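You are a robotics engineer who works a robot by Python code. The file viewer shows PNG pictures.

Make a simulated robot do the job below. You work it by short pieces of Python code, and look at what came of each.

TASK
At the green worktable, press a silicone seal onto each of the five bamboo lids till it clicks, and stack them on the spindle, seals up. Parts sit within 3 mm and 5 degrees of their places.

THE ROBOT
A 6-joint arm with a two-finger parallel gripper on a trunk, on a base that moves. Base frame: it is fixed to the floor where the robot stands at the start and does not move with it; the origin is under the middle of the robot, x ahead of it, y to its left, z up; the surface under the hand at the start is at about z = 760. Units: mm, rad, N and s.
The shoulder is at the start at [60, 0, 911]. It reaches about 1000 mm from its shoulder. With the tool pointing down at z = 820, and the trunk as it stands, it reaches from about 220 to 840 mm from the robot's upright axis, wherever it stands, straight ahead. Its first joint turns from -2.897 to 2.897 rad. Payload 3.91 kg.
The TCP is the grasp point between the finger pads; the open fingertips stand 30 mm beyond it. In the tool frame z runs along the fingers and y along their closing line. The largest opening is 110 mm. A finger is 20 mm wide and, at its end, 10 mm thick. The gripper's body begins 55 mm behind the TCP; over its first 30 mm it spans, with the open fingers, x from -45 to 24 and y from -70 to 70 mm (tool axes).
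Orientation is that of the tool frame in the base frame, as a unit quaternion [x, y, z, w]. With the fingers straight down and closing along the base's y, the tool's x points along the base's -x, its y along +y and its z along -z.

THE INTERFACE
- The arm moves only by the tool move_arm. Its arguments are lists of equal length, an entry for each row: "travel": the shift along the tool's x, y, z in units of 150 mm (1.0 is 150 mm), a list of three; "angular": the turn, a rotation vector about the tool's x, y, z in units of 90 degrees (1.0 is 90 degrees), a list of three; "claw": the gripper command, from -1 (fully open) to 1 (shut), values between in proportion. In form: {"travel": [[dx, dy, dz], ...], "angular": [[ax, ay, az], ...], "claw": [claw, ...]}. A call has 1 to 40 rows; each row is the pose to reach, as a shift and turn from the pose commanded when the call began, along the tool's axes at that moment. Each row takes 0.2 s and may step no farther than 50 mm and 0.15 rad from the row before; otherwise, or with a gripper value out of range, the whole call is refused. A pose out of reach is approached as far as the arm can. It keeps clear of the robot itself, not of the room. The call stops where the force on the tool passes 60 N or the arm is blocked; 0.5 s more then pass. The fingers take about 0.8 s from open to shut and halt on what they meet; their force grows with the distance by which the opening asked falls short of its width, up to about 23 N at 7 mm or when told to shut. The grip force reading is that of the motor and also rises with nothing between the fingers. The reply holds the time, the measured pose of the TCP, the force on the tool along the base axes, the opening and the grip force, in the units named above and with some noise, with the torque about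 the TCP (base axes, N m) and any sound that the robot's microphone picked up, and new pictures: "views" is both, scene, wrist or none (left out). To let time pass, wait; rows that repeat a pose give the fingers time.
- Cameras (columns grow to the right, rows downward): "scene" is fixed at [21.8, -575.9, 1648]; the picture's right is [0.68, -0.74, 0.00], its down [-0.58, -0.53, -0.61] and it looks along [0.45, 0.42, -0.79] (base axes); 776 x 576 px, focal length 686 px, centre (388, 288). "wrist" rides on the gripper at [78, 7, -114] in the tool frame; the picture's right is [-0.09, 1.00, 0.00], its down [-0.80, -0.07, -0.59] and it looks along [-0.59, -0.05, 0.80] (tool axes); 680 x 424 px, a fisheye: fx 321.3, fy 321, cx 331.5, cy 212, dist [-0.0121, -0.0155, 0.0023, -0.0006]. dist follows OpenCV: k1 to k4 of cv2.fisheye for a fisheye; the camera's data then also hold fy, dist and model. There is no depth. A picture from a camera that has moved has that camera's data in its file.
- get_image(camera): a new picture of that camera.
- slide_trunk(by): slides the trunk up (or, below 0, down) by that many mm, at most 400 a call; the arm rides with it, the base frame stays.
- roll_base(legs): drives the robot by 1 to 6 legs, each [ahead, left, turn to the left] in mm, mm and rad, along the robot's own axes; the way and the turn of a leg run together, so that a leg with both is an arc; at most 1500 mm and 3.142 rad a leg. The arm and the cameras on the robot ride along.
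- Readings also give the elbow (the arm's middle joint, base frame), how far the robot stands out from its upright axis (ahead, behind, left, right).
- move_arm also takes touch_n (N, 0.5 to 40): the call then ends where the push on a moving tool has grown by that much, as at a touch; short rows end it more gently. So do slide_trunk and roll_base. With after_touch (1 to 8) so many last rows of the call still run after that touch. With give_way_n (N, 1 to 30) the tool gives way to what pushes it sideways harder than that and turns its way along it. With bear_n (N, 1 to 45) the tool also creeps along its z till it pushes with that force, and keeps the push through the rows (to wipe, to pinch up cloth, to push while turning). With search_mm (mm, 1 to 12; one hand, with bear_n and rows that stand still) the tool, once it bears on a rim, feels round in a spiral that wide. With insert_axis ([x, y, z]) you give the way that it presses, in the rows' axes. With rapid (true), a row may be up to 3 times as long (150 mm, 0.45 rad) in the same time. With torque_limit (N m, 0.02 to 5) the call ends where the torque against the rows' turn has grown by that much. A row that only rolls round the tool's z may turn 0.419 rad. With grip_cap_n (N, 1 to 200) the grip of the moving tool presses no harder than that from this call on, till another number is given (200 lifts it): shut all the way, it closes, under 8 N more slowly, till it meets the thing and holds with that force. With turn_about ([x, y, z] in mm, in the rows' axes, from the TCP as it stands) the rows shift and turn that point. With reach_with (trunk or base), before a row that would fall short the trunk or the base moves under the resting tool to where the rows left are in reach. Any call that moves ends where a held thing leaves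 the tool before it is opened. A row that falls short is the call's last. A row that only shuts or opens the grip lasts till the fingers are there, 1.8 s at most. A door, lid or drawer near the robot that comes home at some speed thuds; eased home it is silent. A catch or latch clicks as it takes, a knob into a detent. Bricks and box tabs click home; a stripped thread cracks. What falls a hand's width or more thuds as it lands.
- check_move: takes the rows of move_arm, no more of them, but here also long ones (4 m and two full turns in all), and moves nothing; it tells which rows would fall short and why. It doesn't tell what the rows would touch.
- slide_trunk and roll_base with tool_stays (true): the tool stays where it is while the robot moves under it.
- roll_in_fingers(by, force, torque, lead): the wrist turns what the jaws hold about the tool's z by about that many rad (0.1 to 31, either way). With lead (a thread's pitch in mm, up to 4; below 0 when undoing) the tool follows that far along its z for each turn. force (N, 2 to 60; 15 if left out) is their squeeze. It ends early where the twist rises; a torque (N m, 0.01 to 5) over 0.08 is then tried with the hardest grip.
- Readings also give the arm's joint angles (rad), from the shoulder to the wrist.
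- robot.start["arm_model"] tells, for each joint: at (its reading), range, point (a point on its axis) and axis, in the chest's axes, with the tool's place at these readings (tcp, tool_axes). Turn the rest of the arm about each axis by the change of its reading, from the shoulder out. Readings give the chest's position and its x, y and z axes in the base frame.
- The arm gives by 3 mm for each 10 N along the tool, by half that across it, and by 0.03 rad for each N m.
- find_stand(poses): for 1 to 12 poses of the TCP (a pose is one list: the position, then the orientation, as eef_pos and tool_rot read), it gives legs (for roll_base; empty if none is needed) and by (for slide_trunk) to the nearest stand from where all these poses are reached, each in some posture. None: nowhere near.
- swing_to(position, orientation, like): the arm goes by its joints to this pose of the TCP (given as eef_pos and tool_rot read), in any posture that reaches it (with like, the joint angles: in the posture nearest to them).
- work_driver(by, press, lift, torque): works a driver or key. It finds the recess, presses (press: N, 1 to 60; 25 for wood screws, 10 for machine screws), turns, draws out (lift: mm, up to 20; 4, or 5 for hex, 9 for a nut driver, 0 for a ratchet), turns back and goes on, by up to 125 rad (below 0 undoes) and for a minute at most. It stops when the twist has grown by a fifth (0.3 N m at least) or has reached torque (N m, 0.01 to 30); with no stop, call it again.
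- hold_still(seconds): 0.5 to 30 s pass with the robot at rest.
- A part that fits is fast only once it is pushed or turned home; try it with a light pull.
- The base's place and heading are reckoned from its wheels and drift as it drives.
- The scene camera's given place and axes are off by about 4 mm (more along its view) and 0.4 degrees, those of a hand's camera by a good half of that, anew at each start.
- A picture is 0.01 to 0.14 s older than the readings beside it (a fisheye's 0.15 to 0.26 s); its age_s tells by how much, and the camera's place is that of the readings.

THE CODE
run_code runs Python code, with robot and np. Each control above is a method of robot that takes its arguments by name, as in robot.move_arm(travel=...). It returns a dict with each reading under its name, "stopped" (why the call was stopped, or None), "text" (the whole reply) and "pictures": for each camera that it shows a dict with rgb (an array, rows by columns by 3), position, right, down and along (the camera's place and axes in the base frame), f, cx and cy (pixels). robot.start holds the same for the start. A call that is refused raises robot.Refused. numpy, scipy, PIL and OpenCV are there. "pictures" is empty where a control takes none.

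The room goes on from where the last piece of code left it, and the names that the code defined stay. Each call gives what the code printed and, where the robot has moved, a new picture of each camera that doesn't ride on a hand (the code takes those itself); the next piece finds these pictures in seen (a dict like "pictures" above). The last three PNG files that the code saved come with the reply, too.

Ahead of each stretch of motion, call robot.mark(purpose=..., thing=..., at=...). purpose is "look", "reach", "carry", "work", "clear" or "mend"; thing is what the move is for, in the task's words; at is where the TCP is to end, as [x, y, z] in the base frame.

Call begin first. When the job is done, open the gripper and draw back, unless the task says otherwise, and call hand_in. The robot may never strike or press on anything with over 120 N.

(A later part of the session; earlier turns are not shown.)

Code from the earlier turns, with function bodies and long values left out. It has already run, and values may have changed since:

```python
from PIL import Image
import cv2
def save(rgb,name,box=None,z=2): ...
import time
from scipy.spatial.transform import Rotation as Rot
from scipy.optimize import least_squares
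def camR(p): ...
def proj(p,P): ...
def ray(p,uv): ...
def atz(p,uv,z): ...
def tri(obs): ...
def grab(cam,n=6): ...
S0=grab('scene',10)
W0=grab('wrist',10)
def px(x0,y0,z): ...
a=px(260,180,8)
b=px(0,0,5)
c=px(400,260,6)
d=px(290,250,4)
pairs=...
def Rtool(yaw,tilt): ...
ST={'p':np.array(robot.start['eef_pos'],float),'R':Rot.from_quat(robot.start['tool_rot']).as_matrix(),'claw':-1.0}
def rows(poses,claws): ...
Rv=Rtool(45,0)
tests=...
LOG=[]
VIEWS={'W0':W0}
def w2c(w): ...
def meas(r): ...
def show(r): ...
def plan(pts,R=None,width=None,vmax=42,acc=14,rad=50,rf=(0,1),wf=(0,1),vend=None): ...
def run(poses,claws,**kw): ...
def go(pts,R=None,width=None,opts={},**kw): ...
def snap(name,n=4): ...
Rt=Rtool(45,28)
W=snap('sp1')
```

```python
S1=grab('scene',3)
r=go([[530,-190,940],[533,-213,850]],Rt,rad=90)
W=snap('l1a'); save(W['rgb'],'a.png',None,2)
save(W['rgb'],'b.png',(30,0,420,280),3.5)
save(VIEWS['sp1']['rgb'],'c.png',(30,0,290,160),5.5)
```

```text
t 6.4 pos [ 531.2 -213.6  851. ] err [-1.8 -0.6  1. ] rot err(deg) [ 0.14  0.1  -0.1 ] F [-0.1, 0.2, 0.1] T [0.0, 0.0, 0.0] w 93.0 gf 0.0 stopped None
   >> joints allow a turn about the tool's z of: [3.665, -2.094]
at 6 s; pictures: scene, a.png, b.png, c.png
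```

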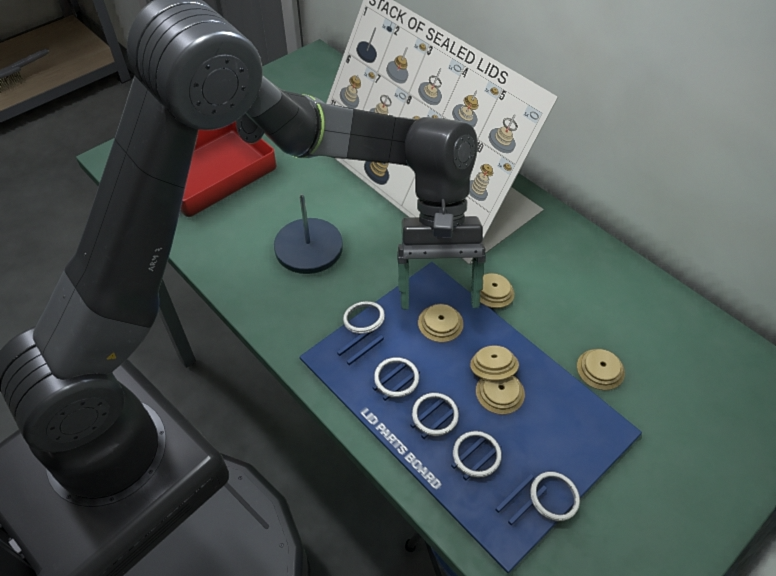

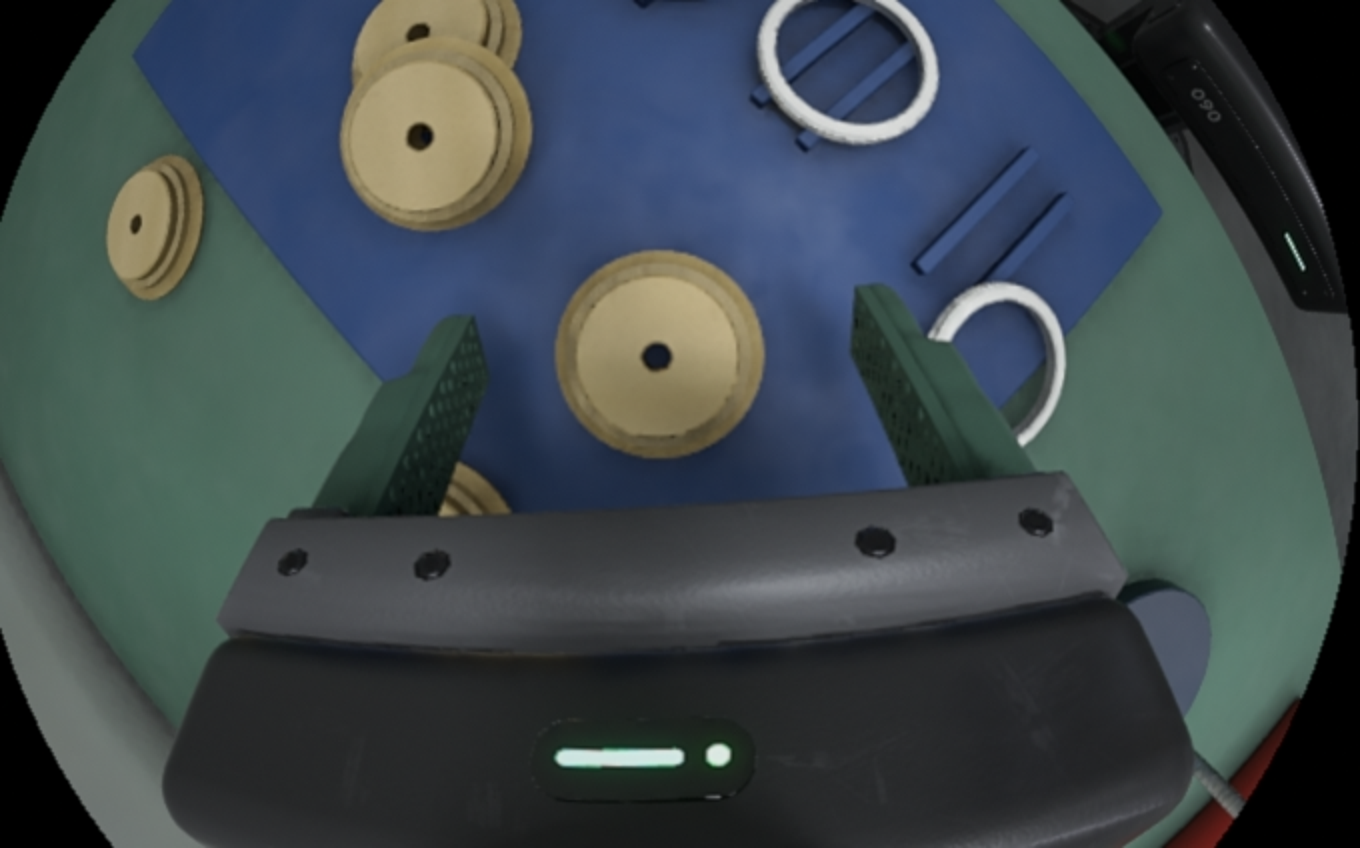

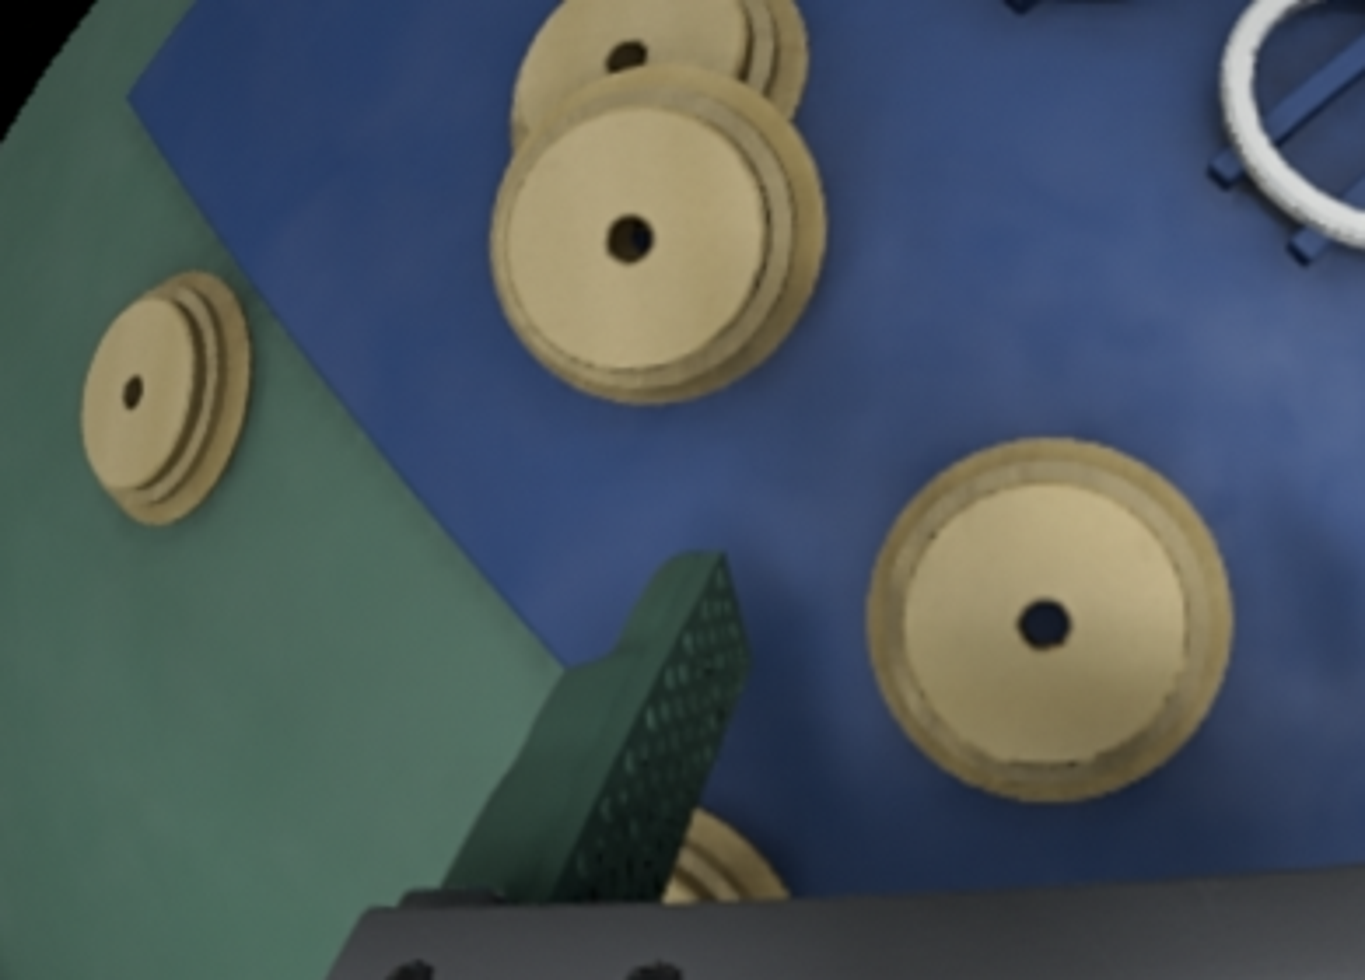

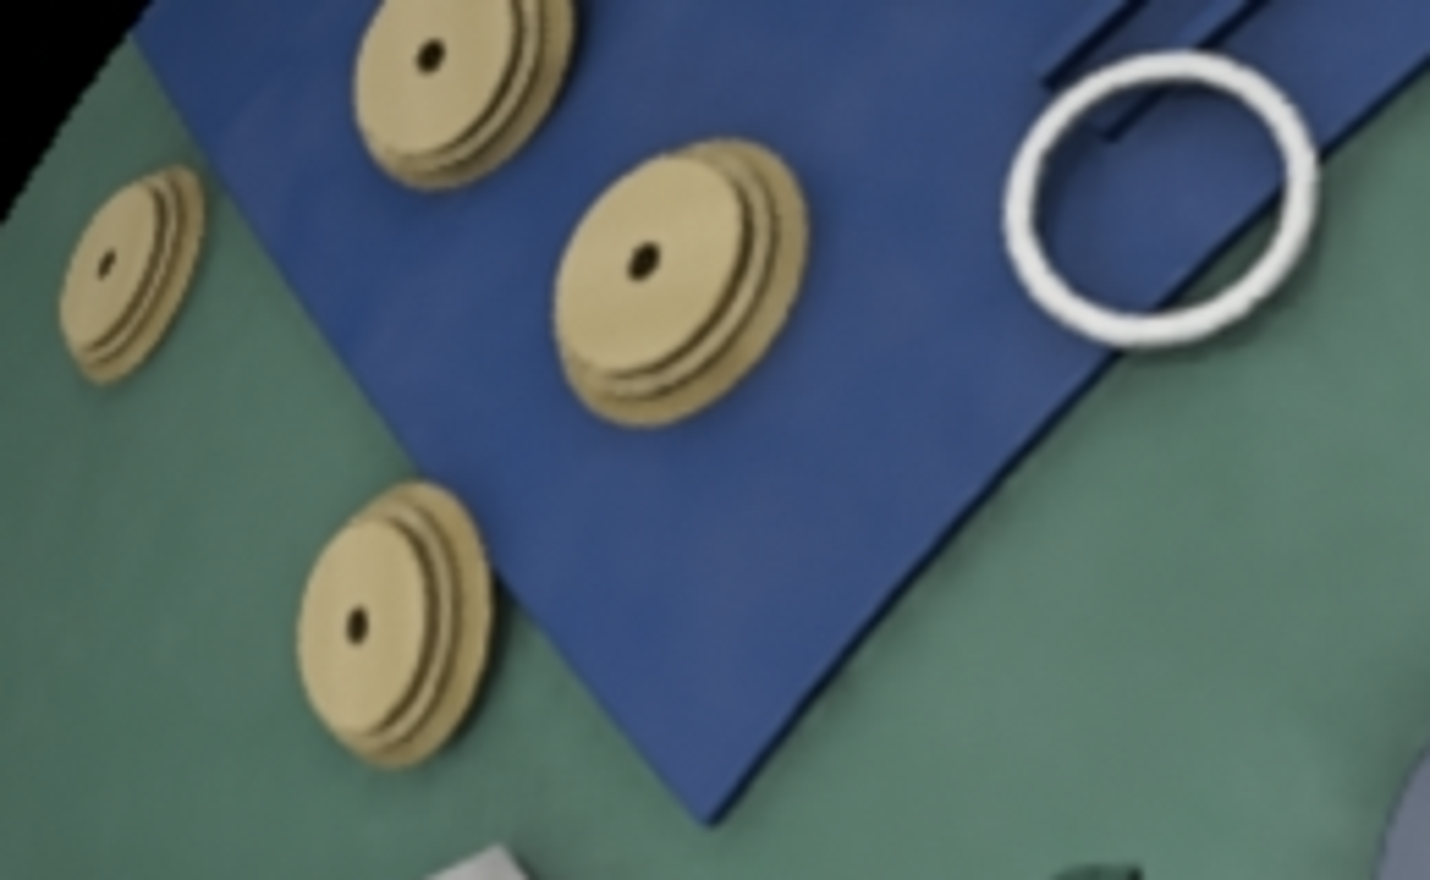

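```python
S2=grab('scene',3)
from scipy import ndimage as ndi
def blob(p,uv,rad):
    g=p['rgb'][...,0]; u,v=uv
    for _ in range(4):
        ys,xs=np.mgrid[-rad:rad+.01:.25,-rad:rad+.01:.25]
        val=ndi.map_coordinates(g,[ys+v,xs+u],order=1); m=np.hypot(xs,ys)<=rad
        hi=np.median(val[m&(np.hypot(xs,ys)>rad-1)]); lo=val[m].min()
        w=np.clip((hi-val)/(hi-lo)-0.25,0,0.4)*m
        u+=(w*xs).sum()/w.sum(); v+=(w*ys).sum()/w.sum()
    return (u,v)
h=px(0,0,2); e=px(30,0,5.5); f=px(30,0,3.5)
OBS=[]
for k in ['L1','L2','L3','L4','L5']:
    OBS.append((k,'S',blob(S0,pairs[k][0],5 if k!='L4' else 4)))
    if k!='L4': OBS.append((k,'W0',blob(W0,pairs[k][1],4)))
for k,uv in {'L1':e(643,261),'L2':e(357,625),'L3':e(430,56),'L5':e(106,264)}.items(): OBS.append((k,'sp1',blob(VIEWS['sp1'],uv,6 if k!='L5' else 4)))
for k,uv in {'L1':f(1044,623),'L3':f(630,238),'L5':f(133,392)}.items(): OBS.append((k,'l1a',blob(VIEWS['l1a'],uv,11 if k!='L5' else 7)))
for k in ['tip','bc1','bc2','bc3']: OBS+= [(k,'S',pairs[k][0]),(k,'W0',pairs[k][1])]
OBS+=[('tip','sp1',h(662,341)),('bc2','sp1',e(706,822)),('bc3','l1a',f(128,97)),('bc1','l1a',h(1163,212))]
# nominal mount
for n,p in VIEWS.items(): print(n,p['Rt'].T@(p['position']-p['tcp']),np.degrees(Rot.from_matrix(p['Rt'].T@camR(p)).as_rotvec()))
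for k in ['L1','L2','L3','L5','tip','bc1','bc2','bc3']:
    o=[(VIEWS[v],uv) for kk,v,uv in OBS if kk==k and v!='S']; print(k,*tri(o))
save(S1['rgb'],'a.png',(230,90,360,190),9)
save(S2['rgb'],'b.png',(380,240,510,350),9)
im=np.hstack([VIEWS['l1a']['rgb'][130:210,205:265],VIEWS['l1a']['rgb'][130:210,410:470]]); save(np.clip(im*1.8,0,255),'c.png',None,12)
```

```text
W0 [  76.7    7.6 -114.5] [-27.56 -30.03  91.44]
sp1 [  78.45    6.72 -114.46] [-27.65 -30.17  91.58]
l1a [  78.7     5.68 -114.55] [-27.49 -30.19  91.53]
L1 [ 528.35 -223.93  785.18] [np.float64(3.0885416191399284), np.float64(3.5581848830524145), np.float64(1.6838584735563698)]
L2 [ 658.34 -283.17  742.77] [np.float64(1.4870050413680642), np.float64(1.4870050413683003)]
L3 [ 521.83 -333.16  793.1 ] [np.float64(3.216469605221004), np.float64(3.955106316945699), np.float64(1.3285398613573653)]
L5 [ 633.37 -455.92  774.67] [np.float64(4.446963937132911), np.float64(3.890095245366199), np.float64(2.4019677372626593)]
tip [500.31  46.46 883.75] [np.float64(0.4887496184830452), np.float64(0.4887496184829258)]
bc1 [ 336.47 -102.7   766.32] [np.float64(1.0034630064005112), np.float64(1.0034630064005419)]
bc2 [ 626.43 -148.71  739.44] [np.float64(0.46889799238726687), np.float64(0.4688979923868473)]
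bc3 [ 590.23 -599.56  736.55] [np.float64(0.3397638566075521), np.float64(0.33976385660746694)]
at 6 s; pictures: a.png, b.png, c.png
```

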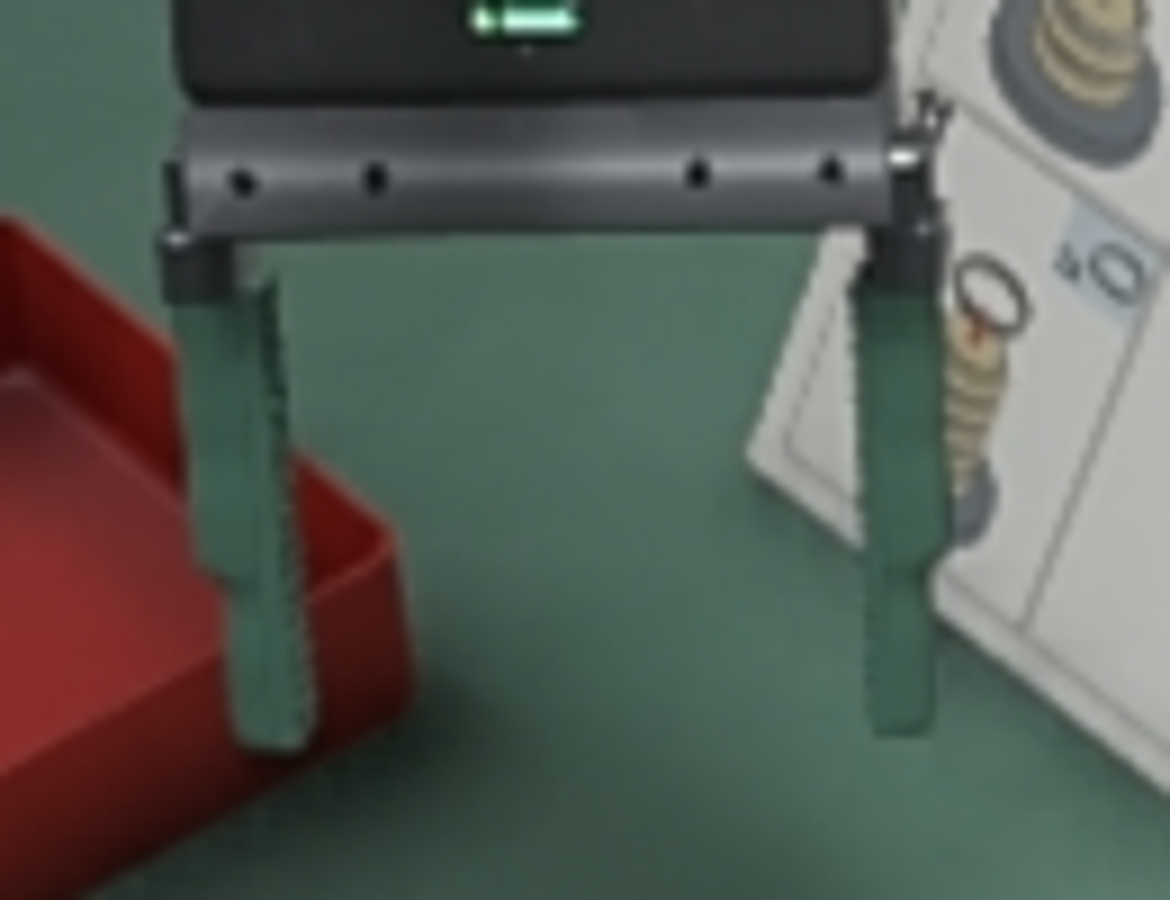

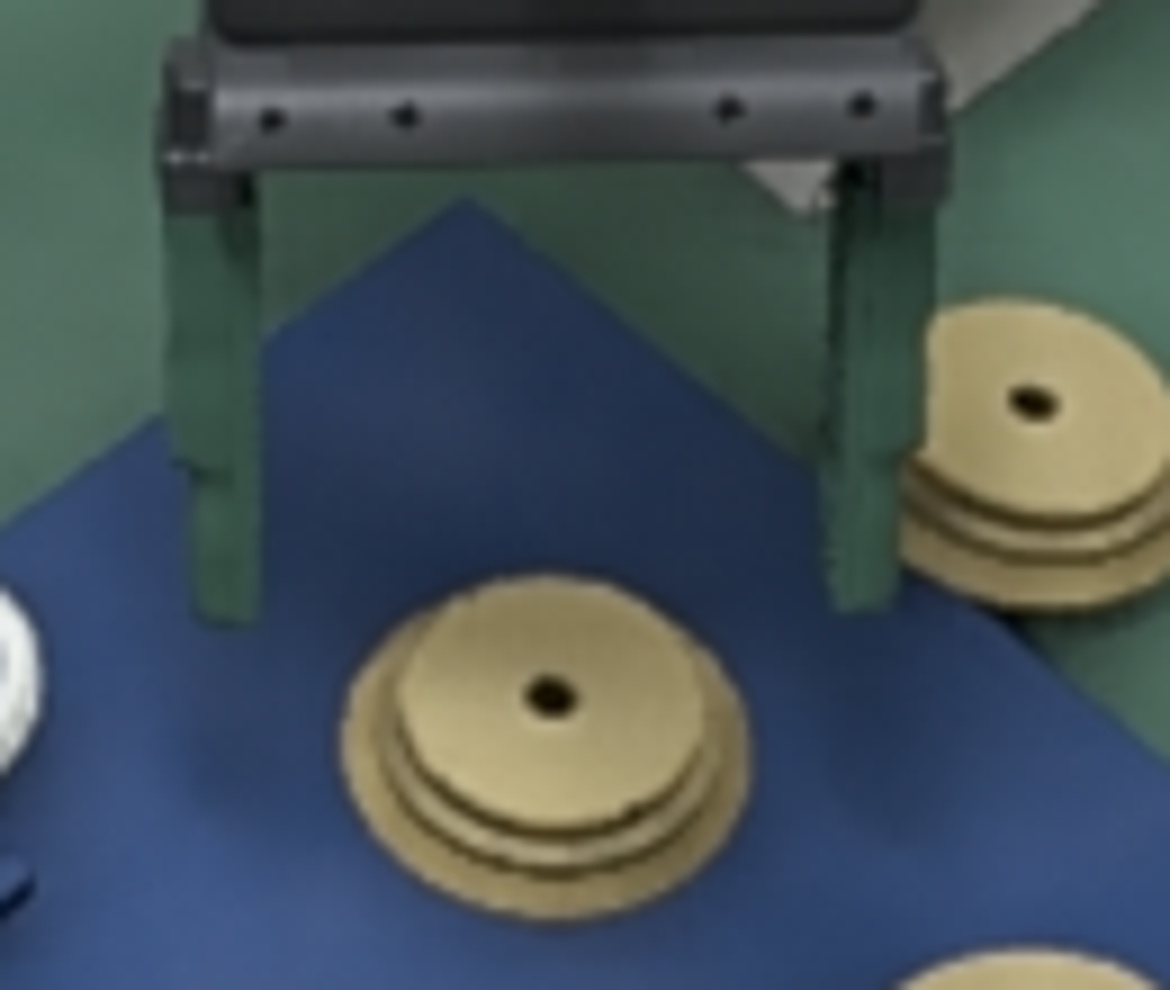

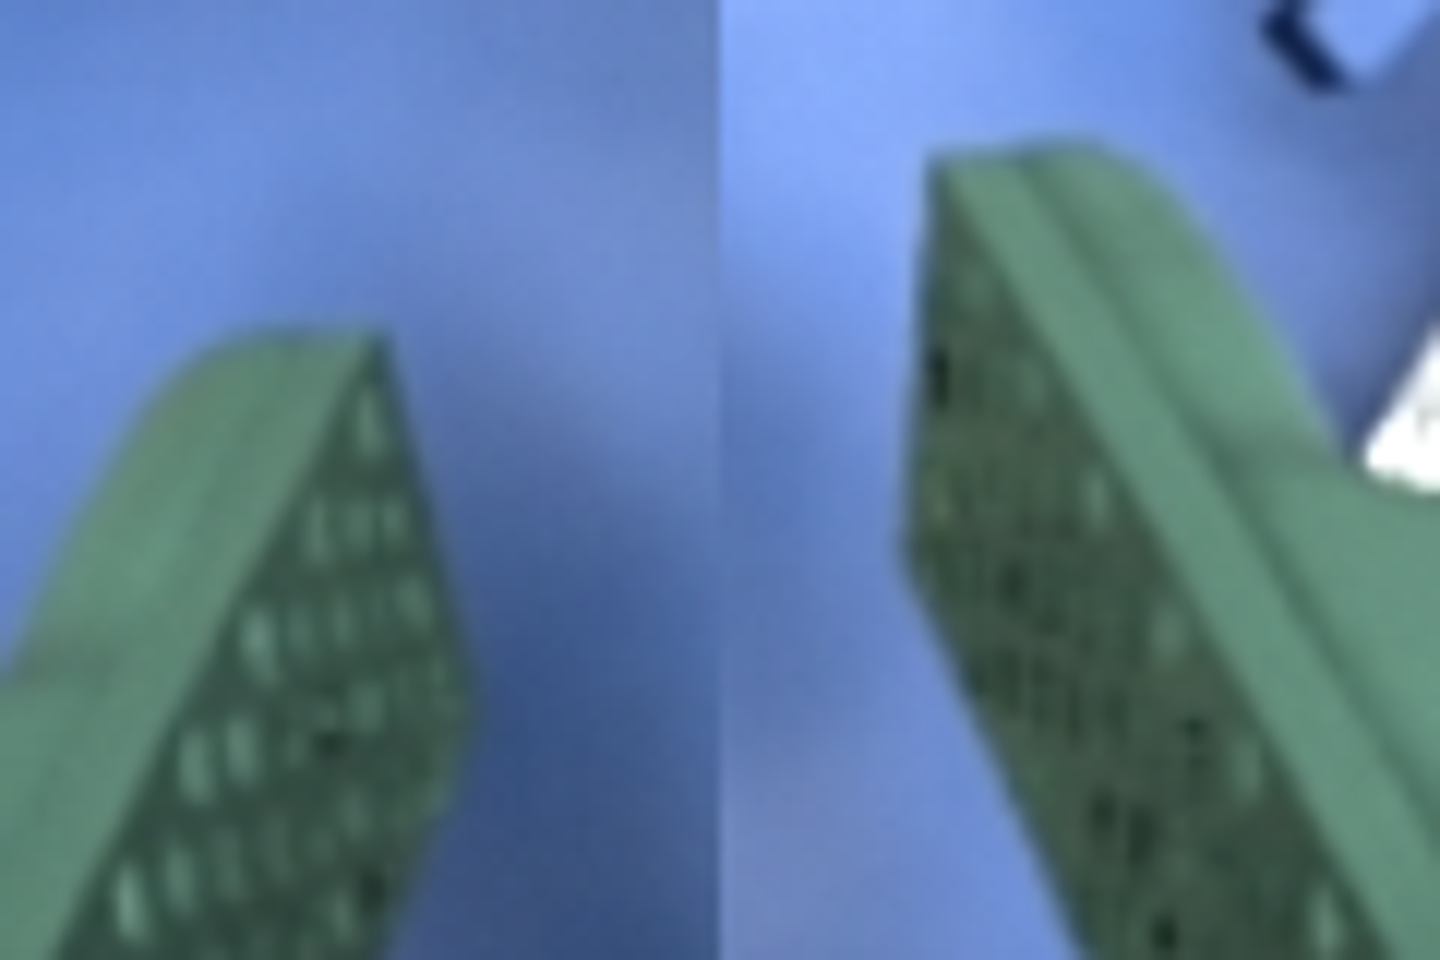

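```python
for r in [robot.start]+LOG: print(r['eef_pos'],r['tool_rot'],r['robot x, y, heading'],r['chest position'],r['chest axes'],r['joint angles'],r['trunk travel left (down, up)'],list(r['pictures']))
for i in range(3):
    r=robot.get_image(camera='wrist'); print(r['taken'],r['pictures']['wrist']['position'],r['pictures']['wrist']['age_s']); time.sleep(0.3)
print(VIEWS['l1a']['position'])
print(robot.check_move(travel=[[0,0,0]],angular=[[0,0,0]],claw=[ST['claw']]).keys())
AM=robot.start['arm_model']
def fk(r):
    q=np.array(r['joint angles'])-np.array(AM['at']); R=np.eye(3); t=np.zeros(3)
    for qi,pt,ax in zip(q,AM['point'],AM['axis']):
        ax=np.array(ax); pt=np.array(pt)
        if not ax.any(): continue
        Ri=Rot.from_rotvec(ax/np.linalg.norm(ax)*qi).as_matrix(); t=t+R@(pt-Ri@pt); R=R@Ri
    C=np.array(r['chest axes']).T
    return np.array(r['chest position'])+C@(R@np.array(AM['tcp'])+t)
for r in [robot.start]+LOG: print(fk(r),fk(r)-r['eef_pos'])
```

```text
[486.2, 180.9, 1042.6] [0.0, 1.0, 0.0, 0.0] [0.9, -0.6, -0.001] [1.1, 0.1, 912.5] [[1.0, 0.0, -0.0007], [0.0, 1.0, -0.0006], [0.0007, 0.0006, 1.0]] [-0.541, 0.358, 0.0, 1.304, 0.0, 1.48, 0.541] [-326.0, 214.0] ['scene', 'wrist']
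[506.1, 57.1, 967.2] [-0.371, 0.897, -0.092, -0.224] [0.9, -0.6, -0.001] [1.4, 0.0, 912.5] [[1.0, 0.0, -0.001], [0.0, 1.0, -0.0005], [0.001, 0.0005, 1.0]] [-0.36, 0.581, 0.0, 1.311, -0.195, 1.698, -0.405] [-326.0, 214.0] []
[531.2, -213.6, 851.0] [-0.371, 0.897, -0.091, -0.224] [0.9, -0.6, -0.001] [2.6, -0.7, 910.9] [[1.0, 0.0, -0.0014], [0.0, 1.0, 0.0004], [0.0014, -0.0004, 1.0]] [0.157, 0.782, 0.0, 1.37, -0.401, 1.314, -0.773] [-326.0, 214.0] []
 [ 516.3 -221.   989.1] 0.201
 [ 516.3 -221.   989.1] 0.201
 [ 516.3 -221.   989.1] 0.201
[ 516.3 -221.   989.1]
dict_keys(['stopped', 'text', 'every row is in reach', 'pictures'])
[ 486.34  179.47 1045.32] [ 0.14 -1.43  2.72]
[505.5   56.53 969.19] [-0.6  -0.57  1.99]
[ 532.5  -214.69  851.42] [ 1.3  -1.09  0.42]
at 6 s; pictures: scene
```

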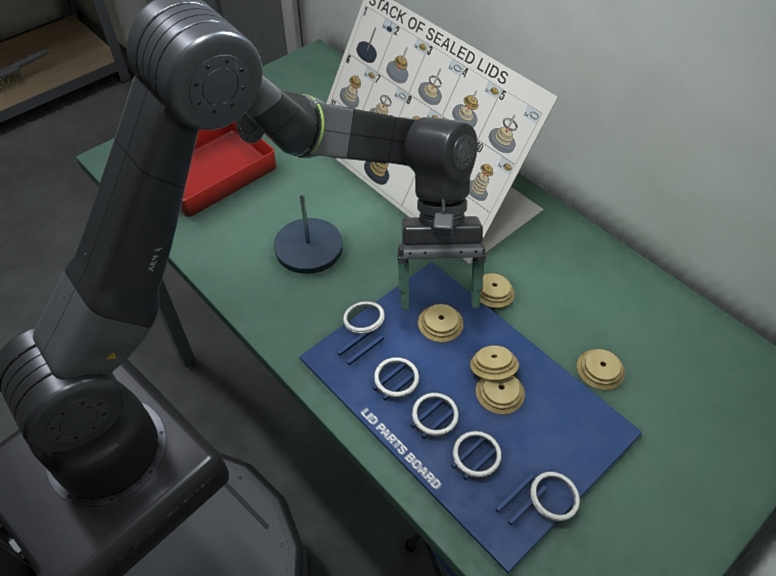

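```python
MC=np.array([78,7,-114.4]); MR=Rot.from_rotvec(np.radians([-27.57,-30.1,91.5])).as_matrix()
def adj(p,d):
    q=dict(p); R=camR(p); q['position']=p['position']+R@d[:3]; R=R@Rot.from_rotvec(np.radians(d[3:6])).as_matrix()
    q['right'],q['down'],q['along']=R.T; return q
def toolof(p):
    R=camR(p)@MR.T; return p['position']-R@MC,R
def viaeef(p):
    q=dict(p); q['position']=p['tcp']+toolof(p)[1]@MC; return q
g1=px(230,90,9); g2=px(380,240,9); g0=px(120,0,7)
SCR={'W0':[g0(411,229),g0(476,271),g0(636,372),g0(701,412)],'sp1':[g1(243,183),g1(376,178),g1(698,174),g1(831,172)],'l1a':[g2(272,120),g2(405,115),g2(730,109),g2(862,105)]}
SCRW=[h(1036,521.5),h(875,541.5),h(431,565),h(292,562)]
fl=px(205,130,12); fr_=px(410-60,130,12)
FING=[(109.8,[px(120,130,7)(711,203),px(400,120,7)(307,157),px(120,130,7)(774,418),px(400,120,7)(284,392)]),(93.0,[fl(388,328),fr_(927,152),fl(483,705),fr_(897,555)])]
names=sorted({o[0] for o in OBS})
X0={k:tri([(S0,pairs[k][0]),(W0,pairs[k][1])])[0] for k in names}
def toolcam():
    q=dict(W0); q['position']=MC; q['right'],q['down'],q['along']=MR.T; return q
def BA(mode,verbose=True):
    V={n:(viaeef(p) if mode=='eef' else p) for n,p in VIEWS.items()}
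    def res(x):
        dw,ds=x[:6],x[6:12]; sc=x[12:16]; fg=x[16:19]; P=dict(zip(names,x[19:].reshape(-1,3)))
        S=adj(S0,ds); out=[]
        for k,v,uv in OBS:
            c=S if v=='S' else adj(V[v],dw); out+=list((proj(c,P[k])[0]-uv)/(0.3 if k[0]=='L' else 0.6))
        scr=np.array([[sc[0],y,sc[1]] for y in(sc[2],sc[3],-sc[3],-sc[2])])
        for v,uvs in SCR.items():
            t,R=toolof(V[v]); out+=list(((proj(S,t+scr@R.T)-uvs)/0.6).ravel())
        tc=adj(toolcam(),dw); out+=list(((proj(tc,scr)-SCRW)/1.0).ravel())
        for wd,uvs in FING:
            F=np.array([[sx*fg[0],sy*(wd/2+fg[1]),fg[2]] for sx in(1,-1) for sy in(-1,1)]); out+=list(((proj(tc,F)-uvs)/0.6).ravel())
        out+=list(dw[:3]/3)+list(dw[3:]/0.3)+list(ds[:3]/5)+list(ds[3:]/0.4)+[(fg[0]-10)/1,fg[1]/1,(fg[2]-30)/0.7]
        return np.array(out)
    x0=np.r_[np.zeros(12),22,-63,42,23,10,0,30,np.concatenate([X0[k] for k in names])]
    s=least_squares(res,x0,loss='soft_l1'); sd=np.sqrt(np.diag(np.linalg.inv(s.jac.T@s.jac)))
    print(mode,'cost',s.cost,'n',len(s.fun)); print('wrist',s.x[:6],sd[:6]); print('scene',s.x[6:12]); print('screws',s.x[12:16],'finger',s.x[16:19])
    for k,P,q in zip(names,s.x[19:].reshape(-1,3),sd[19:].reshape(-1,3)): print(k,P,q)
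    if verbose: print(s.fun)
    return s
sA=BA('cam'); sB=BA('eef')
```

```text
code9:35: RuntimeWarning: invalid value encountered in sqrt
  s=least_squares(res,x0,loss='soft_l1'); sd=np.sqrt(np.diag(np.linalg.inv(s.jac.T@s.jac)))
cam cost 17.9044176475833 n 119
wrist [-0.03  1.25  1.26 -0.57 -0.16 -0.23] [0.21 1.06 1.08 0.12 0.08 0.07]
scene [ 3.18  1.61  1.7   0.21  0.05 -0.41]
screws [ 23.64 -68.04  46.08  25.3 ] finger [ 9.58  1.01 26.44]
L1 [ 532.6  -221.48  788.65] [0.47 0.57 1.16]
L2 [ 642.48 -241.1   785.26] [0.63 0.86 1.16]
L3 [ 526.11 -326.85  798.75] [0.56 0.73 1.19]
L4 [ 481.7  -370.31  819.02] [nan nan nan]
L5 [ 636.27 -447.51  780.74] [0.72 1.03 1.16]
bc1 [ 342.56 -104.65  768.78] [0.82 0.78 1.71]
bc2 [ 619.3  -128.76  770.67] [0.86 1.05 1.79]
bc3 [ 584.18 -545.58  769.93] [0.91 1.36 1.5 ]
tip [502.94  47.98 890.13] [0.55 0.58 1.76]
[ 0.05 -0.23 -0.57 -0.08  0.23 -0.15 -0.59  0.26 -0.36 -0.02 -0.33 -0.32  0.   -0.   -0.08 -0.16  0.19 -0.4   0.23  0.65  0.76  0.12  0.03  0.9  -0.12  0.88
  0.01 -0.18 -0.17 -0.18 -0.14 -0.46 -0.14 -0.63 -0.01 -1.04 -0.75 -0.24 -1.55 -0.42 -0.43  0.65 -0.24  0.94  0.32 -0.42  0.65 -0.81 -0.46  0.15  0.16  0.14
 -0.07 -0.26 -0.69  0.42 -0.    0.57 -0.32  0.16 -0.33  0.2   0.34  0.89  0.   -0.81  0.01 -0.27  0.26 -0.46  0.18 -0.47  0.09  0.29  0.23  0.68  0.24  0.5
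  0.47  0.71 -0.44  0.58 -0.4   0.36 -0.41 -0.23 -0.24 -0.02  0.92 -0.06 -0.12 -0.18  0.95  0.65  0.04 -1.06 -0.15 -0.33  0.85  0.21  0.59  0.06  1.1  -0.21
 -0.01  0.42  0.42 -1.89 -0.53 -0.78  0.64  0.32  0.34  0.54  0.12 -1.01 -0.42  1.01 -5.08]
eef cost 16.550099530411636 n 119
wrist [-0.17  0.34  3.36 -0.56 -0.09 -0.16] [0.2  0.97 1.09 0.12 0.08 0.07]
scene [ 2.12  3.84  6.6   0.27  0.03 -0.32]
screws [ 23.29 -65.94  45.93  25.21] finger [ 9.52  0.69 27.79]
L1 [ 531.3  -220.35  787.05] [0.45 0.52 1.12]
L2 [ 640.8  -239.97  783.57] [0.62 0.83 1.15]
L3 [ 524.75 -325.25  796.91] [0.52 0.7  1.16]
L4 [ 422.72 -394.93  921.13] [nan nan nan]
L5 [ 634.37 -445.61  778.65] [0.7  0.99 1.14]
bc1 [ 342.08 -103.71  767.27] [0.79 0.75 1.64]
bc2 [ 617.81 -128.02  769.24] [0.85 1.01 1.75]
bc3 [ 582.36 -543.28  767.74] [0.89 1.33 1.47]
tip [502.17  47.99 888.5 ] [0.51 0.54 1.63]
[ 0.12 -0.29 -0.62 -0.01  0.28 -0.19 -0.6   0.29 -0.46 -0.19 -0.28 -0.4  -0.    0.   -0.16 -0.08  0.13 -0.63  0.51  0.43  0.91  0.09  0.46  0.88  0.24  0.88
 -0.05 -0.11 -0.41 -0.21 -0.51 -0.32  0.04 -0.67  0.19 -0.57 -0.69 -0.19 -1.33 -0.37 -0.38  0.62 -0.25  1.03  0.27 -0.37  0.6  -0.96 -0.31 -0.07  0.21  0.12
 -0.14 -0.22 -0.61  0.41 -0.24  0.72 -0.54  0.27 -0.51  0.21  0.18  0.86  0.25 -0.81  0.27 -0.3   0.5  -0.59  0.43 -0.64  0.01  0.51  0.16  0.86  0.15  0.59
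  0.39  0.77 -0.23  0.29 -0.04  0.19 -0.01 -0.03  0.01  0.3   0.52  0.16 -0.35 -0.39  0.59  0.84 -0.15 -1.31 -0.38 -0.16  0.47  0.03  0.38  0.21  0.76 -0.42
 -0.06  0.11  1.12 -1.86 -0.3  -0.53  0.42  0.77  1.32  0.68  0.08 -0.8  -0.48  0.69 -3.15]
at 6 s; pictures: none, as the robot has not moved
```

```python
DW=sB.x[:6].copy(); DS=sB.x[6:12].copy(); PT=dict(zip(names,sB.x[19:].reshape(-1,3)))
def cal(p): return adj(viaeef(p),DW) if p.get('model')=='fisheye' else adj(p,DS)
def rectify(c,P,half=48,n=480,up=(0,0,1)):
    d=P-c['position']; D=np.linalg.norm(d); d/=D; r=np.cross(d,up); r/=np.linalg.norm(r); dn=np.cross(d,r)
    ys,xs=np.mgrid[0:n,0:n]; Q=P+((xs.ravel()-n/2)*2*half/n)[:,None]*r+((ys.ravel()-n/2)*2*half/n)[:,None]*dn
    uv=proj(c,Q).astype(np.float32)
    im=cv2.remap(c['rgb'].astype(np.float32),uv[:,0].reshape(n,n),uv[:,1].reshape(n,n),cv2.INTER_CUBIC)
    print('view angle',np.degrees(np.arccos(-d[2])).round(1),'dist',D.round())
    return np.clip(im,0,255)
ims=[rectify(cal(VIEWS[v]) if v!='S' else cal(S0),PT[k]) for v,k in [('l1a','L5'),('sp1','L5'),('sp1','L1'),('S','L1'),('sp1','L2'),('S','L3')]]
save(np.vstack([np.hstack(ims[:3]),np.hstack(ims[3:])]),'a.png',None,1)
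for v,uvs in {'sp1':[g1(300,752),g1(873,736)],'l1a':[g2(258,626),g2(832,613)]}.items():
    t,R=toolof(viaeef(VIEWS[v]))
    for uv,uw in zip(uvs,[FING[1][1][1],FING[1][1][0]]):
        X,e_=tri([(cal(S0),uv),(cal(VIEWS[v]),uw)]); print(R.T@(X-t),np.round(e_,2))
```

```text
view angle 51.0 dist 329.0
view angle 58.0 dist 610.0
view angle 41.1 dist 418.0
view angle 36.0 dist 1055.0
view angle 45.9 dist 457.0
view angle 33.6 dist 1013.0
[ 9.   47.32 28.92] [0.05 0.05]
[  9.41 -47.04  27.97] [0.1 0.1]
[ 9.87 47.05 26.85] [0.28 0.28]
[  9.92 -46.54  26.87] [0.17 0.17]
at 6 s; pictures: a.png
```

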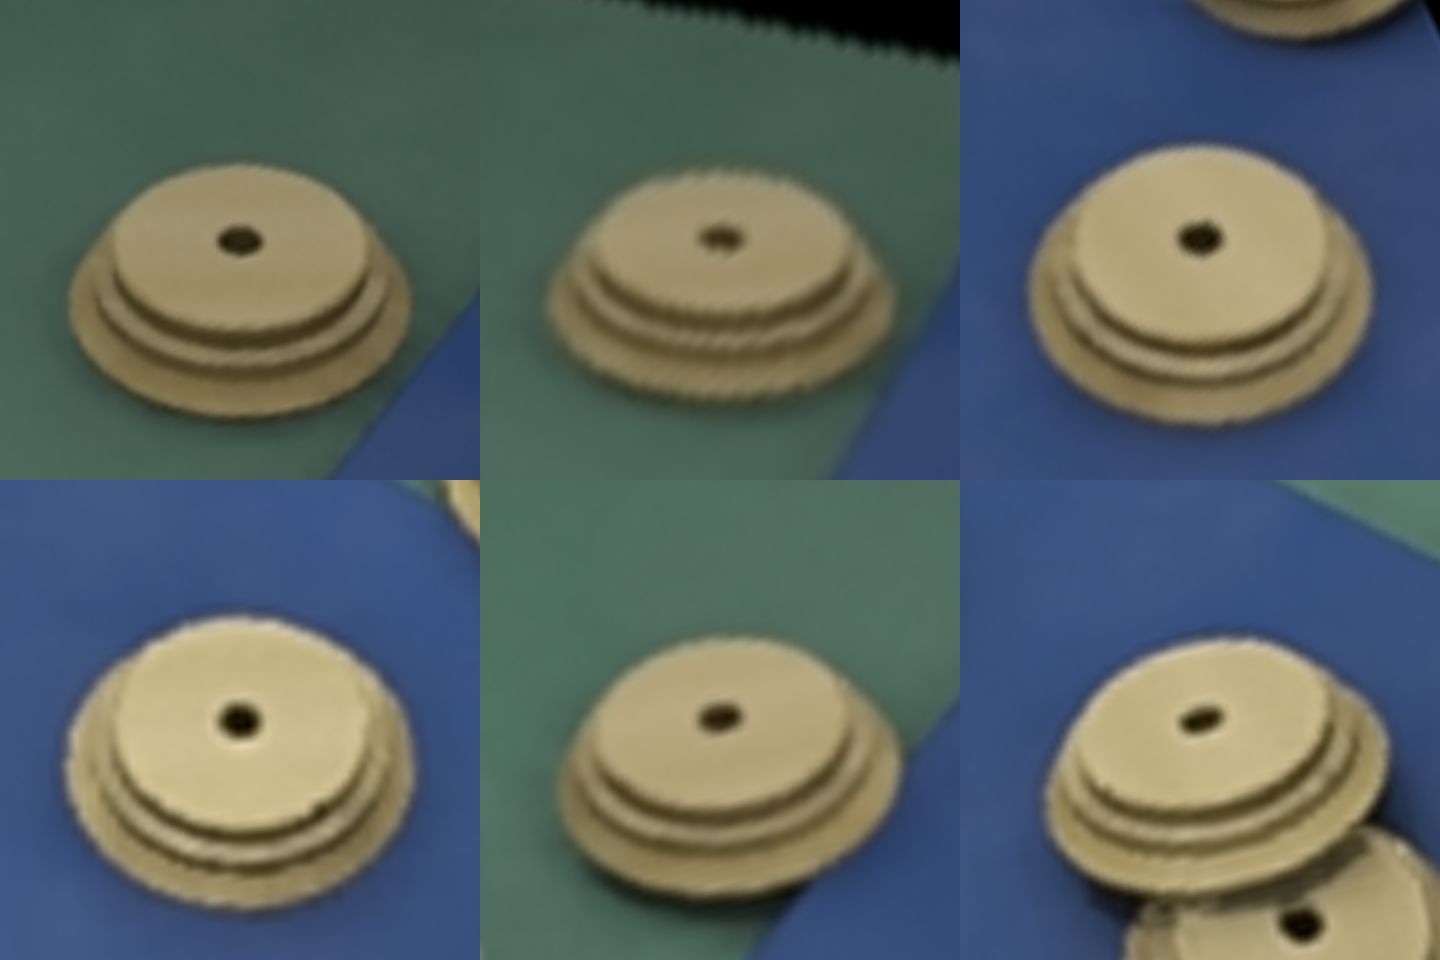

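```python
def basis(n):
    n=np.array(n,float); n/=np.linalg.norm(n); a_=np.cross([0,1,0],n); a_/=np.linalg.norm(a_); return a_,np.cross(n,a_),n
def circ(c,n,r,dep,th):
    a_,b_,n=basis(n); return c-n*dep+r*(np.cos(th)[:,None]*a_+np.sin(th)[:,None]*b_)
def edges(cam,fn,pol,rng,thr=4,N=90,img=None):
    th=np.linspace(0,2*np.pi,N,endpoint=False); uv=proj(cam,fn(th)); tg=proj(cam,fn(th+0.01))-uv
    nr=np.stack([tg[:,1],-tg[:,0]],1); nr/=np.linalg.norm(nr,axis=1)[:,None]
    if ((uv-uv.mean(0))*nr).sum()<0: nr=-nr
    g=cam['rgb'][...,0] if img is None else img; s=np.arange(-rng-1.5,rng+1.51,0.25)
    Q=uv[:,None,:]+s[None,:,None]*nr[:,None,:]
    val=ndi.map_coordinates(g,[Q[...,1],Q[...,0]],order=1,mode='nearest'); gr=pol*ndi.gaussian_filter1d(val,2.0,axis=1,order=1)*4
    out=[]
    for i in range(N):
        if not(3<uv[i,0]<g.shape[1]-4 and 3<uv[i,1]<g.shape[0]-4): continue
        j=6+np.argmax(gr[i,6:-6])
        if gr[i,j]<thr or gr[i,j]<gr[i,j-1] or gr[i,j]<gr[i,j+1]: continue
        dj=0.5*(gr[i,j-1]-gr[i,j+1])/(gr[i,j-1]-2*gr[i,j]+gr[i,j+1]-1e-9)
        out.append(np.r_[th[i],uv[i]+(s[j]+dj*0.25)*nr[i],nr[i],gr[i,j]])
    return np.array(out).reshape(-1,6)
LID=dict(r1=25.5,r3=35.0,d3=14.3,rh=4.6)
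def lidcircles(L): return [(L['r1'],0,-1),(L['r3'],L['d3'],-1),(L['rh'],0,1)]
def hidden(cam,P,c,n,r,dep):
    n=np.array(n)/np.linalg.norm(n); cc=c-n*dep; d=cam['position']-P; t=((cc-P)@n)/(d@n); return (t>1e-6)&(np.linalg.norm(P+t[:,None]*d-cc,axis=1)<r)
def handmask(cam,uv):
    if cam.get('model')!='fisheye': return np.zeros(len(uv),bool)
    tc=adj(toolcam(),DW); m=uv[:,1]>254-(uv[:,0]-150)*0.06; w_=cam['width']/2
    for sy in(1,-1):
        for box in ([(x,sy*y,z) for x in(-11,11) for y in(w_-0.3,w_+12) for z in(29,5)],[(x,sy*y,z) for x in(-11,11) for y in(w_-0.3,w_+17) for z in(9,-55)]):
            hull=cv2.convexHull(proj(tc,box).astype(np.float32))
            m|=np.array([cv2.pointPolygonTest(hull,(float(u),float(v)),False)>=0 for u,v in uv],bool)
    return m
def fitlid(cams,c,n=(0,0,1),free_n=True,shape=False,zprior=None,rngs=(5,3,2,1.5),quiet=False):
    c=np.array(c,float); a_,b_,n0=basis(n); x=np.r_[c,0,0,LID['r1'],LID['r3'],LID['d3'],LID['rh']]; x0=x.copy()
    un=lambda x:(x[:3],n0+a_*x[3]+b_*x[4],dict(zip(['r1','r3','d3','rh'],x[5:])))
    for rng in rngs:
        c,n,L=un(x); E=[]
        for cam in cams:
            for k,(r_,dep,pol) in enumerate(lidcircles(L)):
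                e_=edges(cam,lambda th:circ(c,n,r_,dep,th),pol,rng if cam.get('model') else min(rng,2.5),N=90 if k<2 else 24)
                if len(e_) and k==1: e_=e_[~(hidden(cam,circ(c,n,r_,dep,e_[:,0]),c,n,L['r1']+2.5,0)|hidden(cam,circ(c,n,r_,dep,e_[:,0]),c,n,31,5.3))]
                if len(e_): e_=e_[~handmask(cam,e_[:,1:3])]
                if len(e_): E.append((cam,k,e_))
        def res(x):
            c,n,L=un(x); C=lidcircles(L)
            o=[((proj(cam,circ(c,n,C[k][0],C[k][1],e_[:,0]))-e_[:,1:3])*e_[:,3:5]).sum(1)*np.minimum(1,e_[:,5]/15) for cam,k,e_ in E]
            o.append(x[3:5]*(0.01 if free_n else 1e3)); o.append((x[5:]-x0[5:])*(0.01 if shape else 300))
            if zprior is not None: o.append([(x[2]-zprior)*100])
            o=[np.asarray(q,float) for q in o]; ne=len(E)
            return np.concatenate([np.sign(q)*0.3*np.sqrt(np.log1p((q/0.3)**2)) if i<ne else q for i,q in enumerate(o)])
        s=least_squares(res,x); x=s.x
    c,n,L=un(x); n=n/np.linalg.norm(n)
    if not quiet: print('lid',c,'n(deg)',np.degrees(n[:2]),{k:round(float(v),2) for k,v in L.items()} if shape else '','rms',np.sqrt(np.mean(s.fun**2)).round(2),len(s.fun))
    return c,n,L
def overlay(cam,curves,P,half=70,z=5):
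    u,v=proj(cam,P)[0]; x0,y0=int(u-half),int(v-half)
    im=np.array(Image.fromarray(cam['rgb'].astype(np.uint8)).crop((x0,y0,x0+2*half,y0+2*half)).resize((int(2*half*z),)*2,Image.BICUBIC))
    for C in curves:
        for q in proj(cam,C): cv2.circle(im,(int((q[0]-x0+.5)*z),int((q[1]-y0+.5)*z)),1,(255,0,0),-1)
    return im
TH=np.linspace(0,2*np.pi,48,endpoint=False)
def lidcurves(c,n): return [circ(c,n,r_,dep,TH) for r_,dep,_ in lidcircles(LID)]
allc=[cal(S0)]+[cal(p) for p in VIEWS.values()]
c1,n1,L=fitlid(allc,PT['L1'],shape=True); LID.update(L)
fitlid(allc,PT['L5'],shape=True)
PARTS={}
for k,n in [('L1',(0,0,1)),('L5',(0,0,1)),('L2',(0.1,0,1)),('L3',(0.18,0.24,1))]: PARTS[k]=fitlid(allc,PT[k],n)[:2]
PARTS['L4']=fitlid([allc[0],allc[3]],atz(allc[0],pairs['L4'][0],787),free_n=False,zprior=787)[:2]
cc=fitlid([allc[3]],PT['L1']); fitlid([allc[3]],PT['L1'],free_n=False)
save(np.hstack([overlay(allc[3],lidcurves(*PARTS['L1']),PT['L1']),overlay(allc[3],lidcurves(*PARTS['L5']),PT['L5'],50,7)]),'a.png',None,1)
```

```text
lid [ 531.27 -220.23  786.87] n(deg) [-0.54  0.57] {'r1': 25.11, 'r3': 34.94, 'd3': 14.09, 'rh': 4.33} rms 0.24 718
lid [ 634.26 -445.51  778.66] n(deg) [-0.65  0.04] {'r1': 25.69, 'r3': 34.89, 'd3': 13.86, 'rh': 4.29} rms 0.21 681
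lid [ 531.27 -220.23  786.87] n(deg) [-0.54  0.57]  rms 0.24 718
lid [ 634.28 -445.56  778.83] n(deg) [-1.02  0.52]  rms 0.22 681
lid [ 640.74 -240.1   783.34] n(deg) [ 5.56 -0.06]  rms 0.22 522
lid [ 524.55 -325.44  796.66] n(deg) [ 9.63 17.05]  rms 0.23 643
lid [ 496.09 -362.01  787.  ] n(deg) [-0. -0.]  rms 0.28 225
lid [ 531.43 -220.22  786.5 ] n(deg) [-0.   0.5]  rms 0.21 210
lid [ 531.44 -220.35  786.43] n(deg) [0. 0.]  rms 0.21 210
at 6 s; pictures: a.png
```

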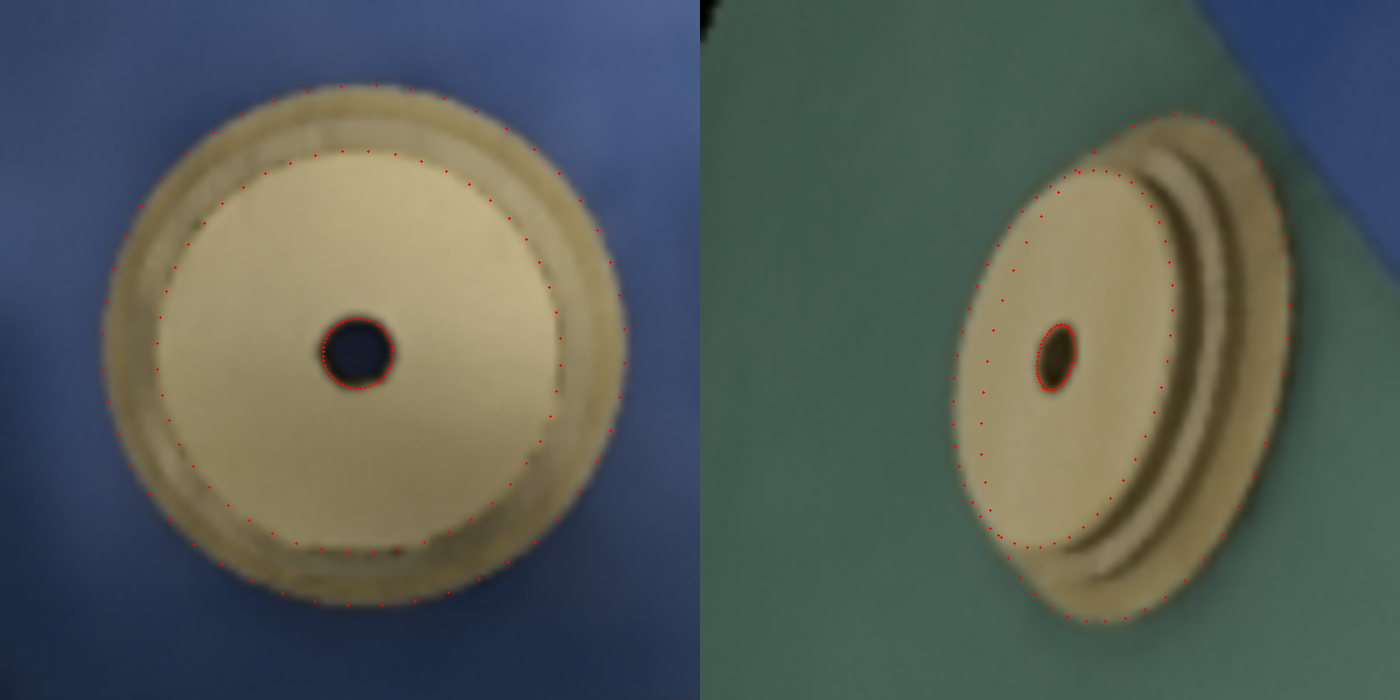

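```python
def sync(): ST['p']=meas(LOG[-1])[0]
TIPZ=27.8
hx=np.array([-1,-1,0])/np.sqrt(2)
c1=np.array([531.4,-220.3,786.6])
G1=c1-2*hx+np.array([0,0,-4.6])-Rt@np.array([-9.5,0,TIPZ]); print(G1)
robot.mark(purpose='reach',thing='first bamboo lid',at=G1.tolist())
sync(); r=go([G1+[0,0,9]],Rt,width=56,acc=10)
W=snap('l1b'); C=cal(W); c,n,_=fitlid([C],c1); fitlid([C],c1,free_n=False)
print(toolof(W)[0]-W['tcp'])
save(overlay(C,lidcurves(c,n),c,100,5),'a.png',None,1)
S=grab('scene',2); save(S['rgb'],'b.png',(390,270,490,360),10)
```

```text
[ 536.11 -215.59  811.01]
t 7.6 pos [ 536.6 -214.2  820.5] err [0.49 1.39 0.49] rot err(deg) [-0.26  0.05 -0.24] F [0.1, 0.2, 0.8] T [-0.02, -0.02, -0.02] w 56.1 gf 0.1 stopped None
   >> joints allow a turn about the tool's z of: [3.665, -2.269]
lid [ 530.4  -217.93  774.85] n(deg) [7.56 6.53]  rms 0.3 24
lid [ 529.38 -220.12  782.61] n(deg) [-0. -0.]  rms 0.25 22
[ 1.98 -1.78 -0.83]
at 8 s; pictures: scene, a.png, b.png
```

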